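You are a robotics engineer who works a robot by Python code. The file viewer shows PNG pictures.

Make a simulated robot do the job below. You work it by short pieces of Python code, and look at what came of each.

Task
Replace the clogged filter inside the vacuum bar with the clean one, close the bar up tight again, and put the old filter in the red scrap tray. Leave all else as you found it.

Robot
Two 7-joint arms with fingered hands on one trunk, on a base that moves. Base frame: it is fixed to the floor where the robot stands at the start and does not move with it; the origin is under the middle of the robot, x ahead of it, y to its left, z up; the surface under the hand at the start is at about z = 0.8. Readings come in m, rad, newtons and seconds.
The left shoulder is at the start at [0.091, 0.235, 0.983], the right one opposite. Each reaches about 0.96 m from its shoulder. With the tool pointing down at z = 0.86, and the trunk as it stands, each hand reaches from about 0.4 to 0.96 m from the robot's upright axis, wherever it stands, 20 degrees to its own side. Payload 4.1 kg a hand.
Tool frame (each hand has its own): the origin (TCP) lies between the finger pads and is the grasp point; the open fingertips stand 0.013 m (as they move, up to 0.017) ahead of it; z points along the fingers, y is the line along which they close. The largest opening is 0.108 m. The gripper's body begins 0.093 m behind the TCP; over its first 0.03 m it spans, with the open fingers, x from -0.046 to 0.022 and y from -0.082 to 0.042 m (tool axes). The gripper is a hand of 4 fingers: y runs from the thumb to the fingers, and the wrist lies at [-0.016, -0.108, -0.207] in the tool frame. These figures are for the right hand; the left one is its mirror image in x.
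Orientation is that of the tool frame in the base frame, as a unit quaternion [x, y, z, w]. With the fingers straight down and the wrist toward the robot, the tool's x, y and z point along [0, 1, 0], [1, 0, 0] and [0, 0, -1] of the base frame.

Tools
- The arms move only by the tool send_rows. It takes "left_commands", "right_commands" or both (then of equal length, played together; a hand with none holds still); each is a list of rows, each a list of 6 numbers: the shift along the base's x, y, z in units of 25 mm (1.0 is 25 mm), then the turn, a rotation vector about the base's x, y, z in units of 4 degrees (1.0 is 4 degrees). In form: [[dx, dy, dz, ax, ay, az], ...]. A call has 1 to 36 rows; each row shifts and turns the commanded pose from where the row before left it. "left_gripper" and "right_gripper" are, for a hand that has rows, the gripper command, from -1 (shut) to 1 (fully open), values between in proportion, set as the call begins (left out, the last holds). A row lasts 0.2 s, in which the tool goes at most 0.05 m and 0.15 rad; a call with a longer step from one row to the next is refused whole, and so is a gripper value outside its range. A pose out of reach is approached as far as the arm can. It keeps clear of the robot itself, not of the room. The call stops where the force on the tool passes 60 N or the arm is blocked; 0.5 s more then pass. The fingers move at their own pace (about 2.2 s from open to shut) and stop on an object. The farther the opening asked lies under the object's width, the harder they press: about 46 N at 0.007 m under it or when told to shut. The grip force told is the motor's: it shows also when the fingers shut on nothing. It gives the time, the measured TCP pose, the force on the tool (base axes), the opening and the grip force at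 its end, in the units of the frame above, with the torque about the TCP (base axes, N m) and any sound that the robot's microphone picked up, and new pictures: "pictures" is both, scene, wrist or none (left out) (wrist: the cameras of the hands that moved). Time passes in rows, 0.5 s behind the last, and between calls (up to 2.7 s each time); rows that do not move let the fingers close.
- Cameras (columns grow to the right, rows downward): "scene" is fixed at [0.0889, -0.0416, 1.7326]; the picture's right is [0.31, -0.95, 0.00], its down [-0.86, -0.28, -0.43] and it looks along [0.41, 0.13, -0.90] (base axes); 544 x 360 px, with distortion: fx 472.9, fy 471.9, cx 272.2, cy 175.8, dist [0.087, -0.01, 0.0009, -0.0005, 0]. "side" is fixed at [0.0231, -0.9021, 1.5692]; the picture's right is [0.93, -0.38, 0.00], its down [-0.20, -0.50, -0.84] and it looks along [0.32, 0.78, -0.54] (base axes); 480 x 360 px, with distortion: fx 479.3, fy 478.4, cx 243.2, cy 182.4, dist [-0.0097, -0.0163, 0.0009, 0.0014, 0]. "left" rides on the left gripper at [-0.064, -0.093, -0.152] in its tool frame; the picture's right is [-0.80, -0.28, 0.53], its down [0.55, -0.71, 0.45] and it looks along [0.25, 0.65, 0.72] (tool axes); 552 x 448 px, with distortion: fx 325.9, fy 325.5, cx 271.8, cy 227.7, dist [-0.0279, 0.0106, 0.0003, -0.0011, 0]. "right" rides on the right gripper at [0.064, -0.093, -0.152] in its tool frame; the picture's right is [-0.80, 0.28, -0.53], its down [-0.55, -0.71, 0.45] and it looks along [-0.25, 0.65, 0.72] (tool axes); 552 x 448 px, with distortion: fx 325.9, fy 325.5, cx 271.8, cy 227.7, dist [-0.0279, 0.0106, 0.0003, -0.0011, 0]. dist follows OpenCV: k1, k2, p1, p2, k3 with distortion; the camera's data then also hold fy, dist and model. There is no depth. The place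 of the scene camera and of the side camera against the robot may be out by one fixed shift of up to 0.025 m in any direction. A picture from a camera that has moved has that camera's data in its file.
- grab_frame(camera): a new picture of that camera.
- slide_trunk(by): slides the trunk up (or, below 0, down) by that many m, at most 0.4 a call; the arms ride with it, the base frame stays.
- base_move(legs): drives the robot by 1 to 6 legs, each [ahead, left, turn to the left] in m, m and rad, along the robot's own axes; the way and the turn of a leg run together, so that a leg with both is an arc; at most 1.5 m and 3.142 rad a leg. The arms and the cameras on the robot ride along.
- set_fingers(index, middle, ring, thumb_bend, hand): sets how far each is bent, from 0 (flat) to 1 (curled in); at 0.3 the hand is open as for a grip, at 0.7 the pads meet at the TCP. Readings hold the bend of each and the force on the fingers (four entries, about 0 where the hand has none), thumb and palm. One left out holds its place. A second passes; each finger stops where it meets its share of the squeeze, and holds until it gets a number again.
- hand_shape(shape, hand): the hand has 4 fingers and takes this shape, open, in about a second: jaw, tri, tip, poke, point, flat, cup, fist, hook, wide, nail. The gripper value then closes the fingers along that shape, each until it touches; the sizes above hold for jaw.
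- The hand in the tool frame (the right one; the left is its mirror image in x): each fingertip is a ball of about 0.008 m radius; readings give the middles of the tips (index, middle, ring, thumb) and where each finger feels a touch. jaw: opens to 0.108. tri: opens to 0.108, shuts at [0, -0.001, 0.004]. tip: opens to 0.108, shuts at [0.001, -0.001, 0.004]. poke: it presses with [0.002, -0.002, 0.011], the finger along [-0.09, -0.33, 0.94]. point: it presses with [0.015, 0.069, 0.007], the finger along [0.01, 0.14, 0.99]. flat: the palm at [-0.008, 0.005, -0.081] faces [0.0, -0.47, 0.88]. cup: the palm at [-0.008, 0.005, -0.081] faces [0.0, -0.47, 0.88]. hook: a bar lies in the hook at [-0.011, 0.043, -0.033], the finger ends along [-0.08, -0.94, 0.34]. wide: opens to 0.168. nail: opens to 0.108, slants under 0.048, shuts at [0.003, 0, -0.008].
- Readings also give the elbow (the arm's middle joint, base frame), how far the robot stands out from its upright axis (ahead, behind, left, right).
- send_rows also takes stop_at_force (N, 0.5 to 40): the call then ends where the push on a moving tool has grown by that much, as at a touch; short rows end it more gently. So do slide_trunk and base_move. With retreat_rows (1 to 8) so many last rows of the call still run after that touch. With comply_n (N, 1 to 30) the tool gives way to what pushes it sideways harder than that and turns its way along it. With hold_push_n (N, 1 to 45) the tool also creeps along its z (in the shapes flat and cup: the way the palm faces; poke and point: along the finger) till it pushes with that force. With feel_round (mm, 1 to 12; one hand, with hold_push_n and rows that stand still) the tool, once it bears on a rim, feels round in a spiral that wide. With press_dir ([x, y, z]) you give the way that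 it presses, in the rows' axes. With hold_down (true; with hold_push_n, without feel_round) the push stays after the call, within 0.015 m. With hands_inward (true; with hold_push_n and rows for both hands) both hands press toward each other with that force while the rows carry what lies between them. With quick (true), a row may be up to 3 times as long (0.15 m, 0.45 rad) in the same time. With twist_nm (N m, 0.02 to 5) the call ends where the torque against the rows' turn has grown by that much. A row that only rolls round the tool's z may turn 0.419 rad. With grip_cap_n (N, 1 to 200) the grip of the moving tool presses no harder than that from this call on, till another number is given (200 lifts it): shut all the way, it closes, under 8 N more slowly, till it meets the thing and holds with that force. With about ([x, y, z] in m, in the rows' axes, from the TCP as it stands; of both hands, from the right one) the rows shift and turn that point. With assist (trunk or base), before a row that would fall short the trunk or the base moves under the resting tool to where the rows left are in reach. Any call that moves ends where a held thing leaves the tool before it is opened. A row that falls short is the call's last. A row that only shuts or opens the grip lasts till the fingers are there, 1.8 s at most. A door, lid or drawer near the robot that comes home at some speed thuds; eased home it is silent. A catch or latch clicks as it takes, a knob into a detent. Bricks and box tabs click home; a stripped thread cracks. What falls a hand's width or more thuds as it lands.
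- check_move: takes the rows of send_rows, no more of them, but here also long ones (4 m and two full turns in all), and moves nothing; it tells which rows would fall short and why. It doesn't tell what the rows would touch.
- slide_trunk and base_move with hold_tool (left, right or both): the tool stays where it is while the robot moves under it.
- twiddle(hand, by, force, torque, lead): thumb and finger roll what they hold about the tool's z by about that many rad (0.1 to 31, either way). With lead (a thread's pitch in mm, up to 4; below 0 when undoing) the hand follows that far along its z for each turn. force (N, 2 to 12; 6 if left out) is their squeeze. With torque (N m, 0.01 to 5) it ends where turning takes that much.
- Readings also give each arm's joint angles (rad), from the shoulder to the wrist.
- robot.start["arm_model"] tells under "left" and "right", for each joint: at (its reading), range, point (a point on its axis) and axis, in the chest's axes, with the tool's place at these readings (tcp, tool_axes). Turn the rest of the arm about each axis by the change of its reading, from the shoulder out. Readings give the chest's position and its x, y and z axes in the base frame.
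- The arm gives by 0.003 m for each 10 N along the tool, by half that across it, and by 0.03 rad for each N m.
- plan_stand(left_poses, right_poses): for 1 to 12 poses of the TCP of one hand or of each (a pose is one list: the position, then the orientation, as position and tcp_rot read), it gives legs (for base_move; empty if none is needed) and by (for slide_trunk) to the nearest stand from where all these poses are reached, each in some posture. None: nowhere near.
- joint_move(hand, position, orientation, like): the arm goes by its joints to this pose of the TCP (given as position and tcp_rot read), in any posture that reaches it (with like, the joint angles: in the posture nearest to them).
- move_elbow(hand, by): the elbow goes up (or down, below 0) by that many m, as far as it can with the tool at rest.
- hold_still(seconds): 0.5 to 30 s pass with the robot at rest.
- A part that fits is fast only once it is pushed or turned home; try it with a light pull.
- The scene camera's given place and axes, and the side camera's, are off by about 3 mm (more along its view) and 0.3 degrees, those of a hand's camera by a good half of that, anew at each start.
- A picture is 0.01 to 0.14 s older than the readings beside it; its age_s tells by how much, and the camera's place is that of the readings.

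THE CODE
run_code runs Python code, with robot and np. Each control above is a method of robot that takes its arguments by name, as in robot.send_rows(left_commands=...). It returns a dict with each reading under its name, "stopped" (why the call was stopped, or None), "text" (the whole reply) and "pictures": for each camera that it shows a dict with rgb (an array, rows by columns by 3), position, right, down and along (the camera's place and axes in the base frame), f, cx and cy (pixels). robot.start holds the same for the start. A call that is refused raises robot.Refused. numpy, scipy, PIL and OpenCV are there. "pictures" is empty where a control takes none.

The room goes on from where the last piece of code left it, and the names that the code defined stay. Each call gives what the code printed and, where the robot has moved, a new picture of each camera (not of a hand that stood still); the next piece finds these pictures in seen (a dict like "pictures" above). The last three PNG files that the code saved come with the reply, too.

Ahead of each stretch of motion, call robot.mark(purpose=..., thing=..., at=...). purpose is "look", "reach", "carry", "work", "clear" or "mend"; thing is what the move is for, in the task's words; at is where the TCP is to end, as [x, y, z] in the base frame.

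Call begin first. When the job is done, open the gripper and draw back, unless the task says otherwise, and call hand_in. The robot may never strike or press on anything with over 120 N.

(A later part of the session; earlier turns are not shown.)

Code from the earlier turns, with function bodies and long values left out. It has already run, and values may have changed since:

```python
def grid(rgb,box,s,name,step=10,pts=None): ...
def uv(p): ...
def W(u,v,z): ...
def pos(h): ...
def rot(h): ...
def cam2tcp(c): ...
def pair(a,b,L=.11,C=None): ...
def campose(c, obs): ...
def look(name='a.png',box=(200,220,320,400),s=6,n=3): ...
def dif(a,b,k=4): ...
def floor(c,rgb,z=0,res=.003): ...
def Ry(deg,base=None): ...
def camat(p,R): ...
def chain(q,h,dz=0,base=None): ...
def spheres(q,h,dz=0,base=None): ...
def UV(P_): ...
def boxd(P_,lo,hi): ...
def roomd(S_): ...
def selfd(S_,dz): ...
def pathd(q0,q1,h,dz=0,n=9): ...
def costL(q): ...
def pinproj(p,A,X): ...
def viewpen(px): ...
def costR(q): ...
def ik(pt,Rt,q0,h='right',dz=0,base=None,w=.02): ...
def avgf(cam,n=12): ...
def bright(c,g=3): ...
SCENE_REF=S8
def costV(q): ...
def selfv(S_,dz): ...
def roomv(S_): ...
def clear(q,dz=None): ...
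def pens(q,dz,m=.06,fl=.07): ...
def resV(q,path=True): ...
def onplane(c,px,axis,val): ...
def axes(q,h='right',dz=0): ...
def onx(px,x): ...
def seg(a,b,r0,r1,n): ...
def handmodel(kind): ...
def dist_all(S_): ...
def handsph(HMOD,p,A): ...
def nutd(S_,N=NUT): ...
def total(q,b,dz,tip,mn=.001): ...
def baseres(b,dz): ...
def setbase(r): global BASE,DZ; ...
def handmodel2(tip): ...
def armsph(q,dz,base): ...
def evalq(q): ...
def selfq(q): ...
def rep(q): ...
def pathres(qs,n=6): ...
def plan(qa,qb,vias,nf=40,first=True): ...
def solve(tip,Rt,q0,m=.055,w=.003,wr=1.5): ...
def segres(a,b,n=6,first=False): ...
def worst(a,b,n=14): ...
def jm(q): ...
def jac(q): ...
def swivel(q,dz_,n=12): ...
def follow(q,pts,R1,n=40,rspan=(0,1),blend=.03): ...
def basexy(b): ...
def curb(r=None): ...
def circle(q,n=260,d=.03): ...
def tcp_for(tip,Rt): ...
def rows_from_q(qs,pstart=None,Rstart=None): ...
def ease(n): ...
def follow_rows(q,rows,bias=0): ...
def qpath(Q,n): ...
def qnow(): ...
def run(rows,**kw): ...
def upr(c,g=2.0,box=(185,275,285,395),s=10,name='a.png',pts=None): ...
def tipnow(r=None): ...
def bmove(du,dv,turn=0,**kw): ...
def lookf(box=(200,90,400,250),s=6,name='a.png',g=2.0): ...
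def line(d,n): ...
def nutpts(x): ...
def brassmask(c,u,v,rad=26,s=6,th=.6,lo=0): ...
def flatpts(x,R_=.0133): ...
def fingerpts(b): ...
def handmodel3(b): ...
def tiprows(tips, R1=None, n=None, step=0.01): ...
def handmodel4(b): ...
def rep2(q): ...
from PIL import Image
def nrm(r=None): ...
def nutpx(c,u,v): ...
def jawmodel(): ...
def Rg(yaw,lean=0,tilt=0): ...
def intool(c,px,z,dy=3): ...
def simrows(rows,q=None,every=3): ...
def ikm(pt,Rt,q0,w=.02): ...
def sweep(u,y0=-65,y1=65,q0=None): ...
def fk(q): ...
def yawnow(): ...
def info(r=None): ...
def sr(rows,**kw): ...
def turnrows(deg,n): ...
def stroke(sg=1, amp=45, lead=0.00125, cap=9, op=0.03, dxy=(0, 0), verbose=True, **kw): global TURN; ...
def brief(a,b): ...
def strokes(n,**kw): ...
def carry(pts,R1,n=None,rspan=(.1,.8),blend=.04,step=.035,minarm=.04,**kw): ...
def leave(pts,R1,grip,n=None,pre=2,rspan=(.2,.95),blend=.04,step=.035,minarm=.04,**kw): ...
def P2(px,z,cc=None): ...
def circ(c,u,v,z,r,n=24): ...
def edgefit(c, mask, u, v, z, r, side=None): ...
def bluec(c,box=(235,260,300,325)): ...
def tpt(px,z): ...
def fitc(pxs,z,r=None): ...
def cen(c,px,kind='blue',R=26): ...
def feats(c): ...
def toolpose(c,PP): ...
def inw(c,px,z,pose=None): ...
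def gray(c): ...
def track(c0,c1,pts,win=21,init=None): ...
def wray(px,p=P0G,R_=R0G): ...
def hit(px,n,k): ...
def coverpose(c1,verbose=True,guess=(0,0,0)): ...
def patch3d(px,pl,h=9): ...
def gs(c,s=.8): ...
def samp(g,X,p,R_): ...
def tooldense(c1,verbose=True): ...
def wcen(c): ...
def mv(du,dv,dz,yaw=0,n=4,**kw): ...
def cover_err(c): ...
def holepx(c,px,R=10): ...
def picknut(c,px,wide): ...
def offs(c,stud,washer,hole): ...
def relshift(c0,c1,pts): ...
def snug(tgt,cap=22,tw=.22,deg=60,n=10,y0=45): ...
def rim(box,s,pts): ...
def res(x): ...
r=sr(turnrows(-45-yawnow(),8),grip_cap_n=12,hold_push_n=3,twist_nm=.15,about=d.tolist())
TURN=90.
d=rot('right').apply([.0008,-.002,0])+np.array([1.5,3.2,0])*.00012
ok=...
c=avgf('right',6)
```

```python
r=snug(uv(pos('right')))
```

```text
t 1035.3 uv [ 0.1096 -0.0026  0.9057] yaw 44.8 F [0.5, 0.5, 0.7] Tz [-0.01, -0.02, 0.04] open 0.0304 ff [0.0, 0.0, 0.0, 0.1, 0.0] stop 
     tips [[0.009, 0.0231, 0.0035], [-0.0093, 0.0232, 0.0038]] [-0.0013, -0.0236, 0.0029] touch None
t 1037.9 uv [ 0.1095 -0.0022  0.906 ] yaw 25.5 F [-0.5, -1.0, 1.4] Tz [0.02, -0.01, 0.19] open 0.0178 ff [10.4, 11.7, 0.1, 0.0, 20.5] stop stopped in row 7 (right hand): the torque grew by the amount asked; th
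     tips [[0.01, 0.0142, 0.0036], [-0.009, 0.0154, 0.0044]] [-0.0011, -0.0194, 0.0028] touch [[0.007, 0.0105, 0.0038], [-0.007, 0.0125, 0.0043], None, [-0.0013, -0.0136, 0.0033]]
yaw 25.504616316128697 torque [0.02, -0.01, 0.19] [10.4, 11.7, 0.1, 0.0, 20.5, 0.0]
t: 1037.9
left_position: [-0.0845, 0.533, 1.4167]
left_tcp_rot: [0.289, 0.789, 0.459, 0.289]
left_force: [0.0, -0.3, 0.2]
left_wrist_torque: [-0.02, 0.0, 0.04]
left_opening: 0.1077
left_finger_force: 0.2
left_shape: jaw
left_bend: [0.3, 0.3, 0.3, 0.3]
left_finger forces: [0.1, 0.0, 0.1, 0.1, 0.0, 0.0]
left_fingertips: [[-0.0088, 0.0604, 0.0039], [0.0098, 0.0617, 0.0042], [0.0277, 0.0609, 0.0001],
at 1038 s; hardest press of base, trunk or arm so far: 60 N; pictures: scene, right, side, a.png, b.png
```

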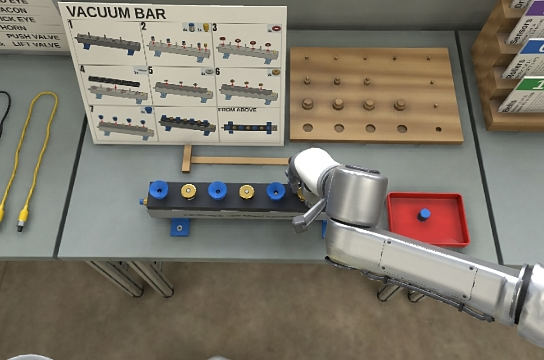

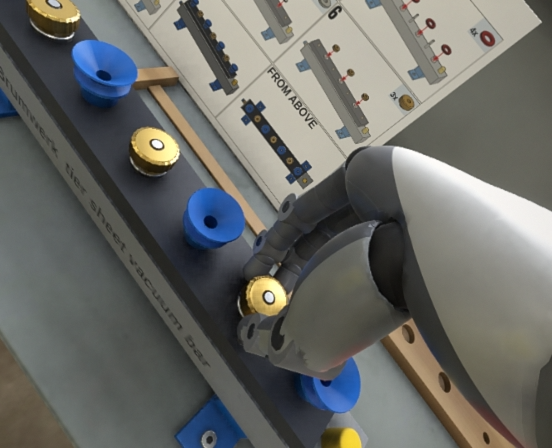

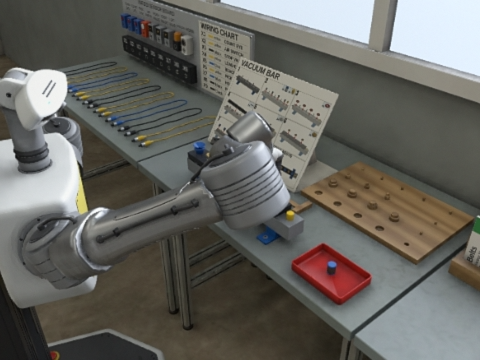

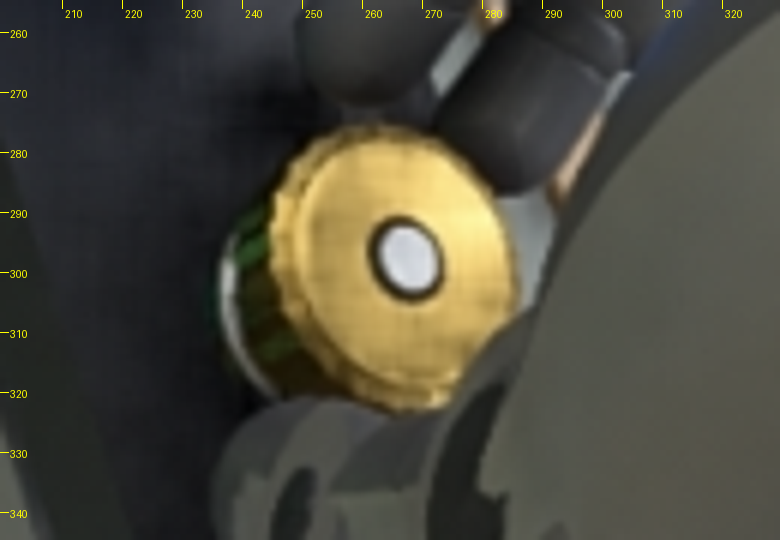

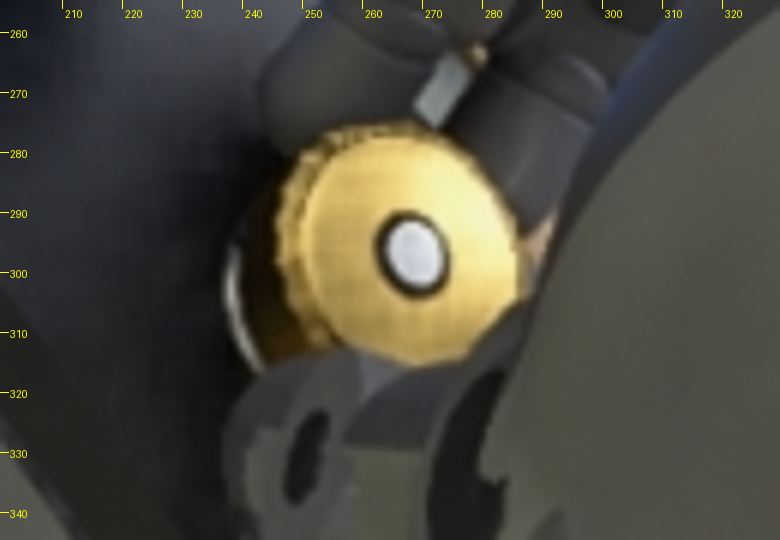

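```python
robot.mark(purpose='clear',thing='hand away from the closed vacuum bar',at=W(.27,-.20,1.03).tolist())
r=leave([(.1095,-.0025,.975),(.27,-.20,1.03)],Rg(10),1,n=14,blend=.04,rspan=(.4,.95))
cs=avgf('scene',8);cd=avgf('side',8)
print(type(SCENE_REF))
ref=SCENE_REF['rgb'] if isinstance(SCENE_REF,dict) else SCENE_REF
ref=np.asarray(ref).astype(np.uint8)
st=robot.start['pictures']['scene']['rgb']
box=(120,130,490,260)
ims=[Image.fromarray(x).crop(box).resize((1480,520),Image.BICUBIC) for x in(ref,cs['rgb'])]
o=Image.new('RGB',(1480,1040));o.paste(ims[0],(0,0));o.paste(ims[1],(0,520));o.save('a.png')
grid(cd['rgb'],(170,120,400,320),5,'b.png',20)
```

```text
t 1044.2 uv [ 0.2703 -0.2002  1.0304] yaw 10.0 F [0.1, 0.9, 0.4] Tz [-0.02, 0.01, 0.01] open 0.1041 ff [0.0, 0.0, 0.0, 0.0, 0.0] stop 
     tips [[0.0106, 0.061, 0.0044], [-0.0091, 0.0611, 0.0043]] [-0.0073, -0.0612, 0.0014] touch None
     elbow [ 0.48 -0.59  1.19] [ 2.68  1.74 -2.    2.5   1.92 -1.07  0.73]
<class 'dict'>
at 1044 s; hardest press of base, trunk or arm so far: 60 N; pictures: scene, right, side, a.png, b.png
```

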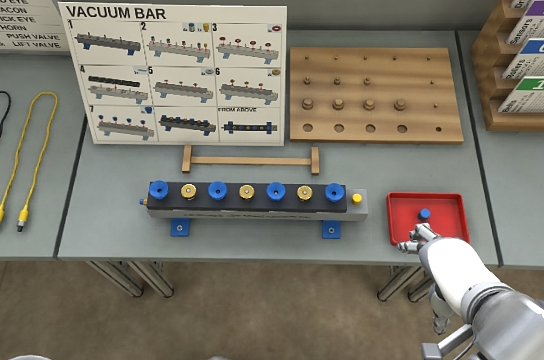

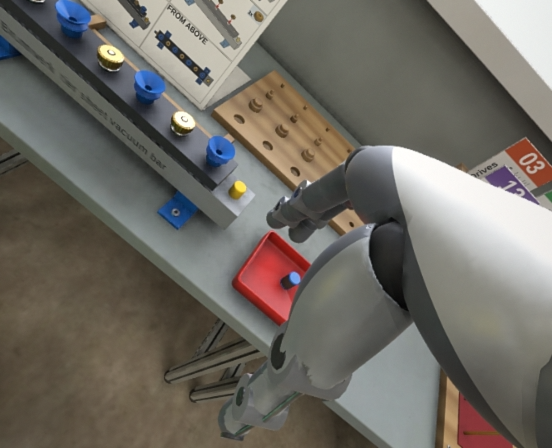

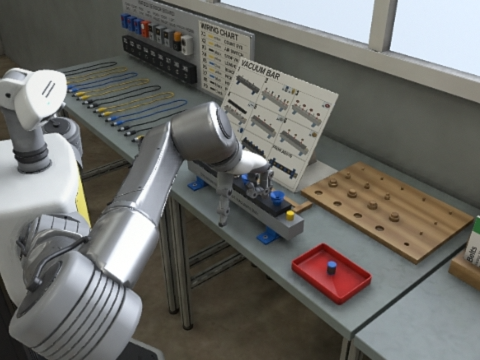

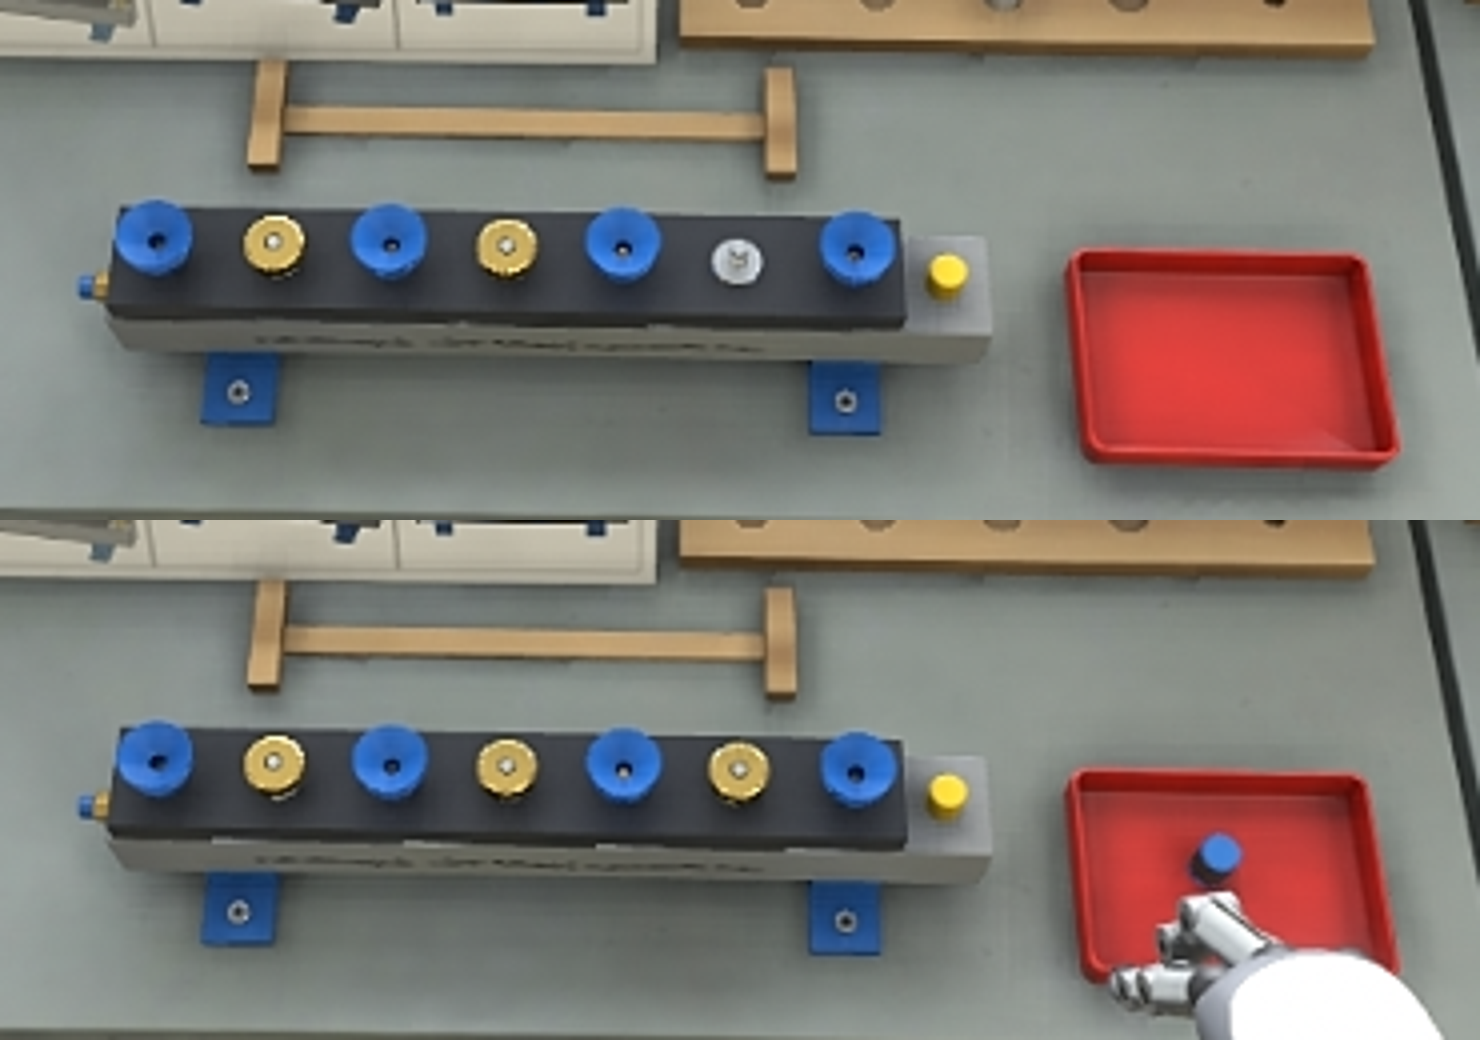

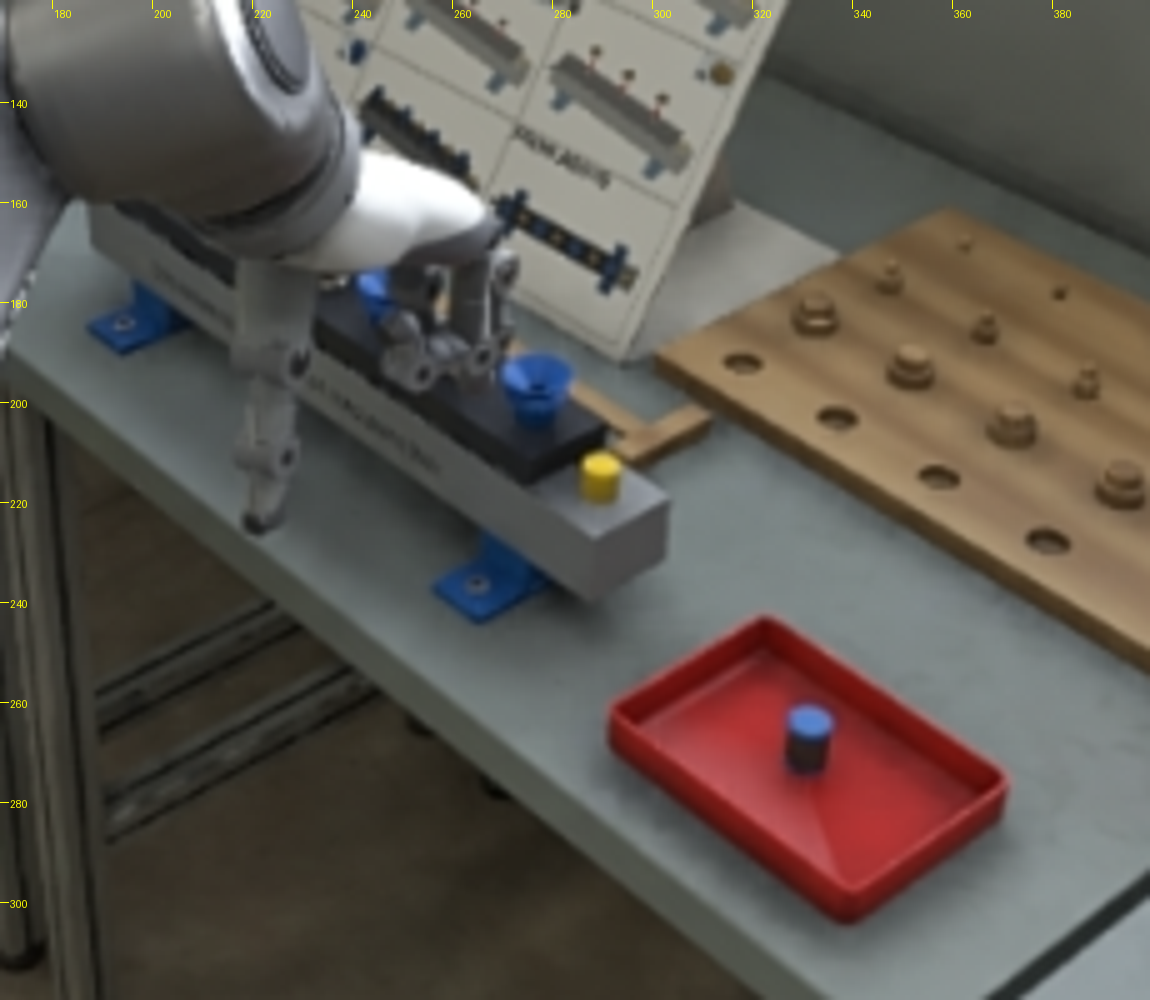

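```python
o=Image.new('RGB',(1632,1080))
df=np.clip(np.abs(cs['f32']-ref.astype(float)*(cs['f32'].mean()/ref.mean()))*3,0,255).astype(np.uint8)
for i,x in enumerate([st,ref,cs['rgb'],df]): o.paste(Image.fromarray(x).resize((816,540),Image.BICUBIC),((i%2)*816,(i//2)*540))
o.save('a.png')
cr=avgf('right',8);grid(cr['rgb'],(0,0,300,240),4,'b.png',20)
```

```text
at 1044 s; hardest press of base, trunk or arm so far: 60 N; pictures: a.png, b.png
```

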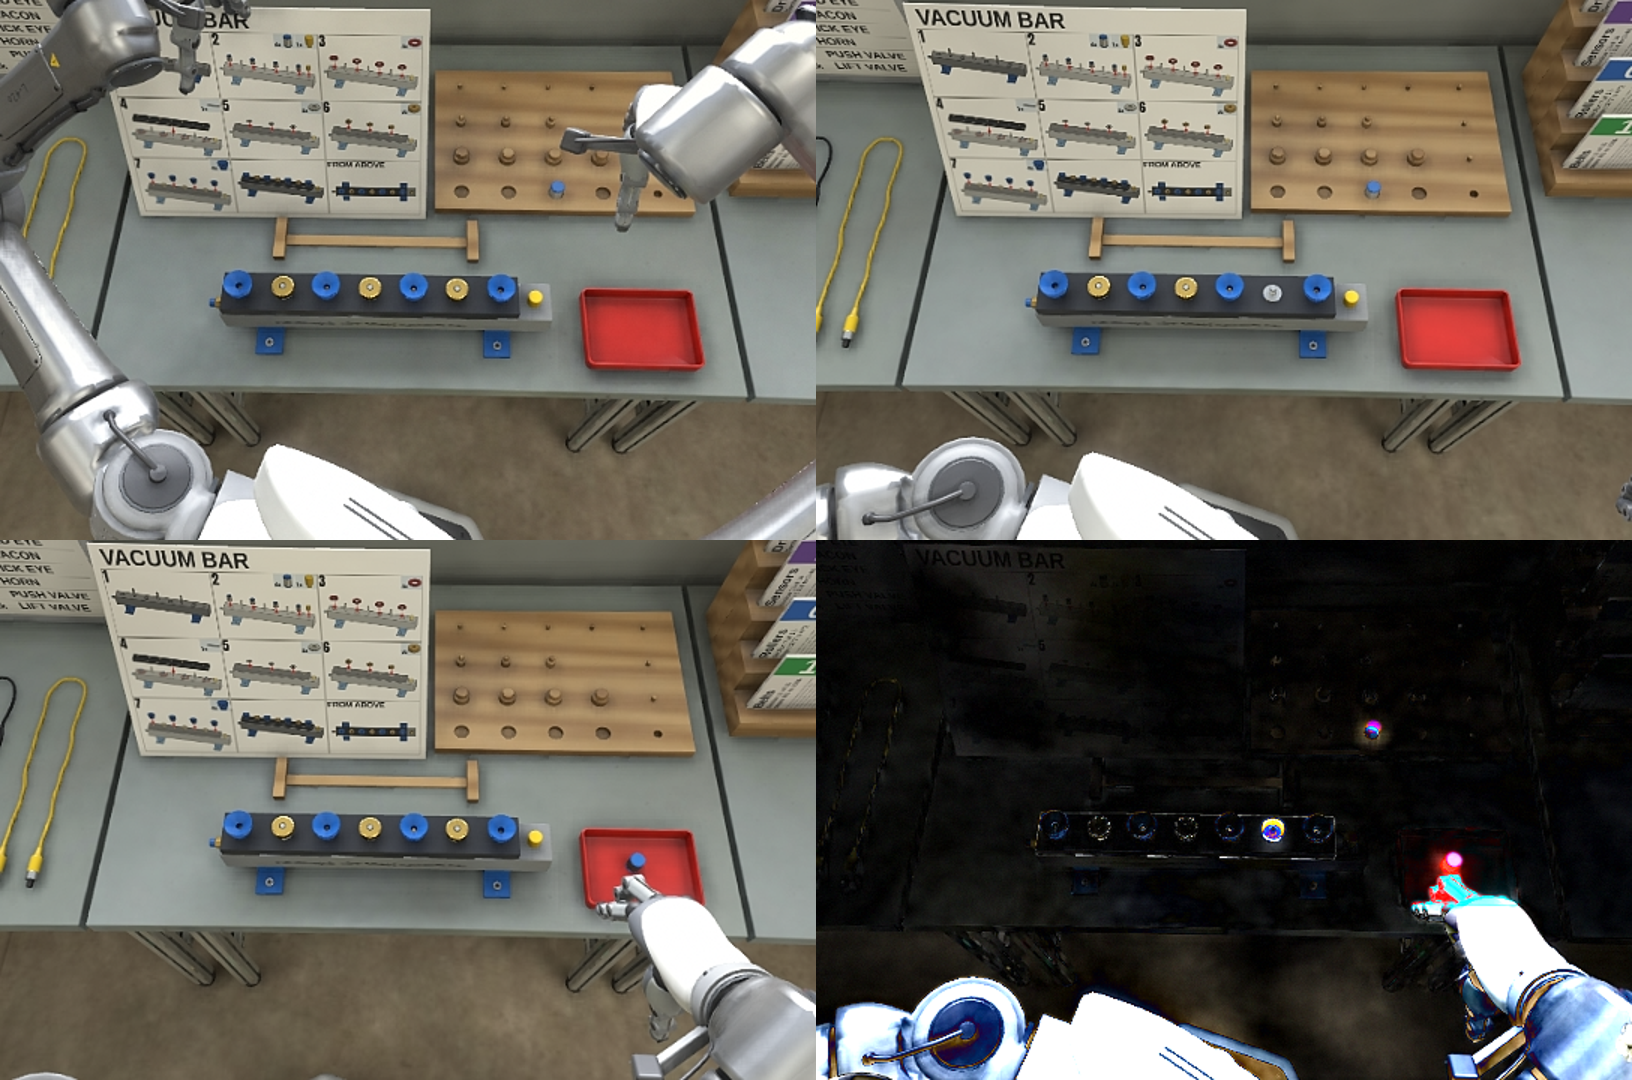

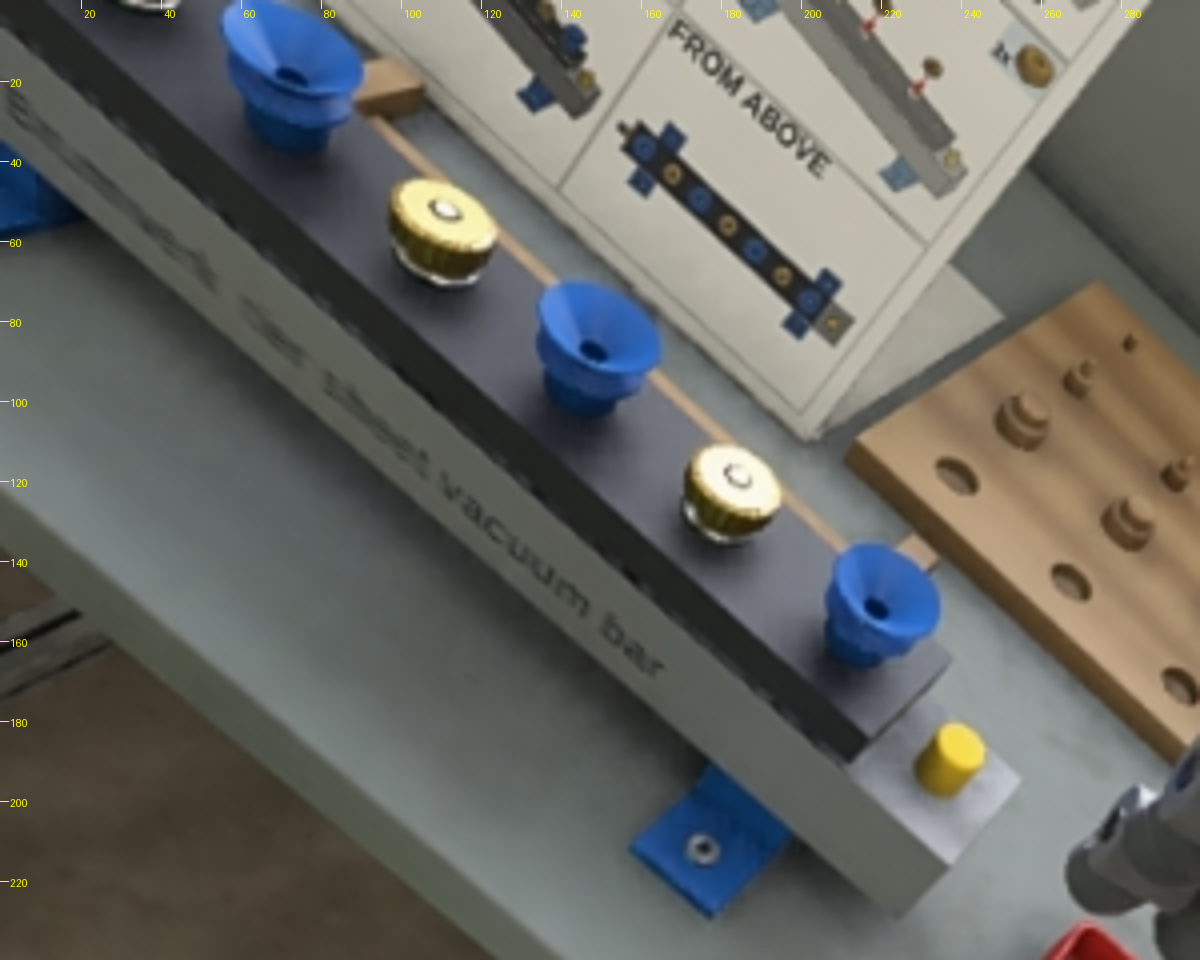

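Request:
hand_in()

```text
Handed in.
```

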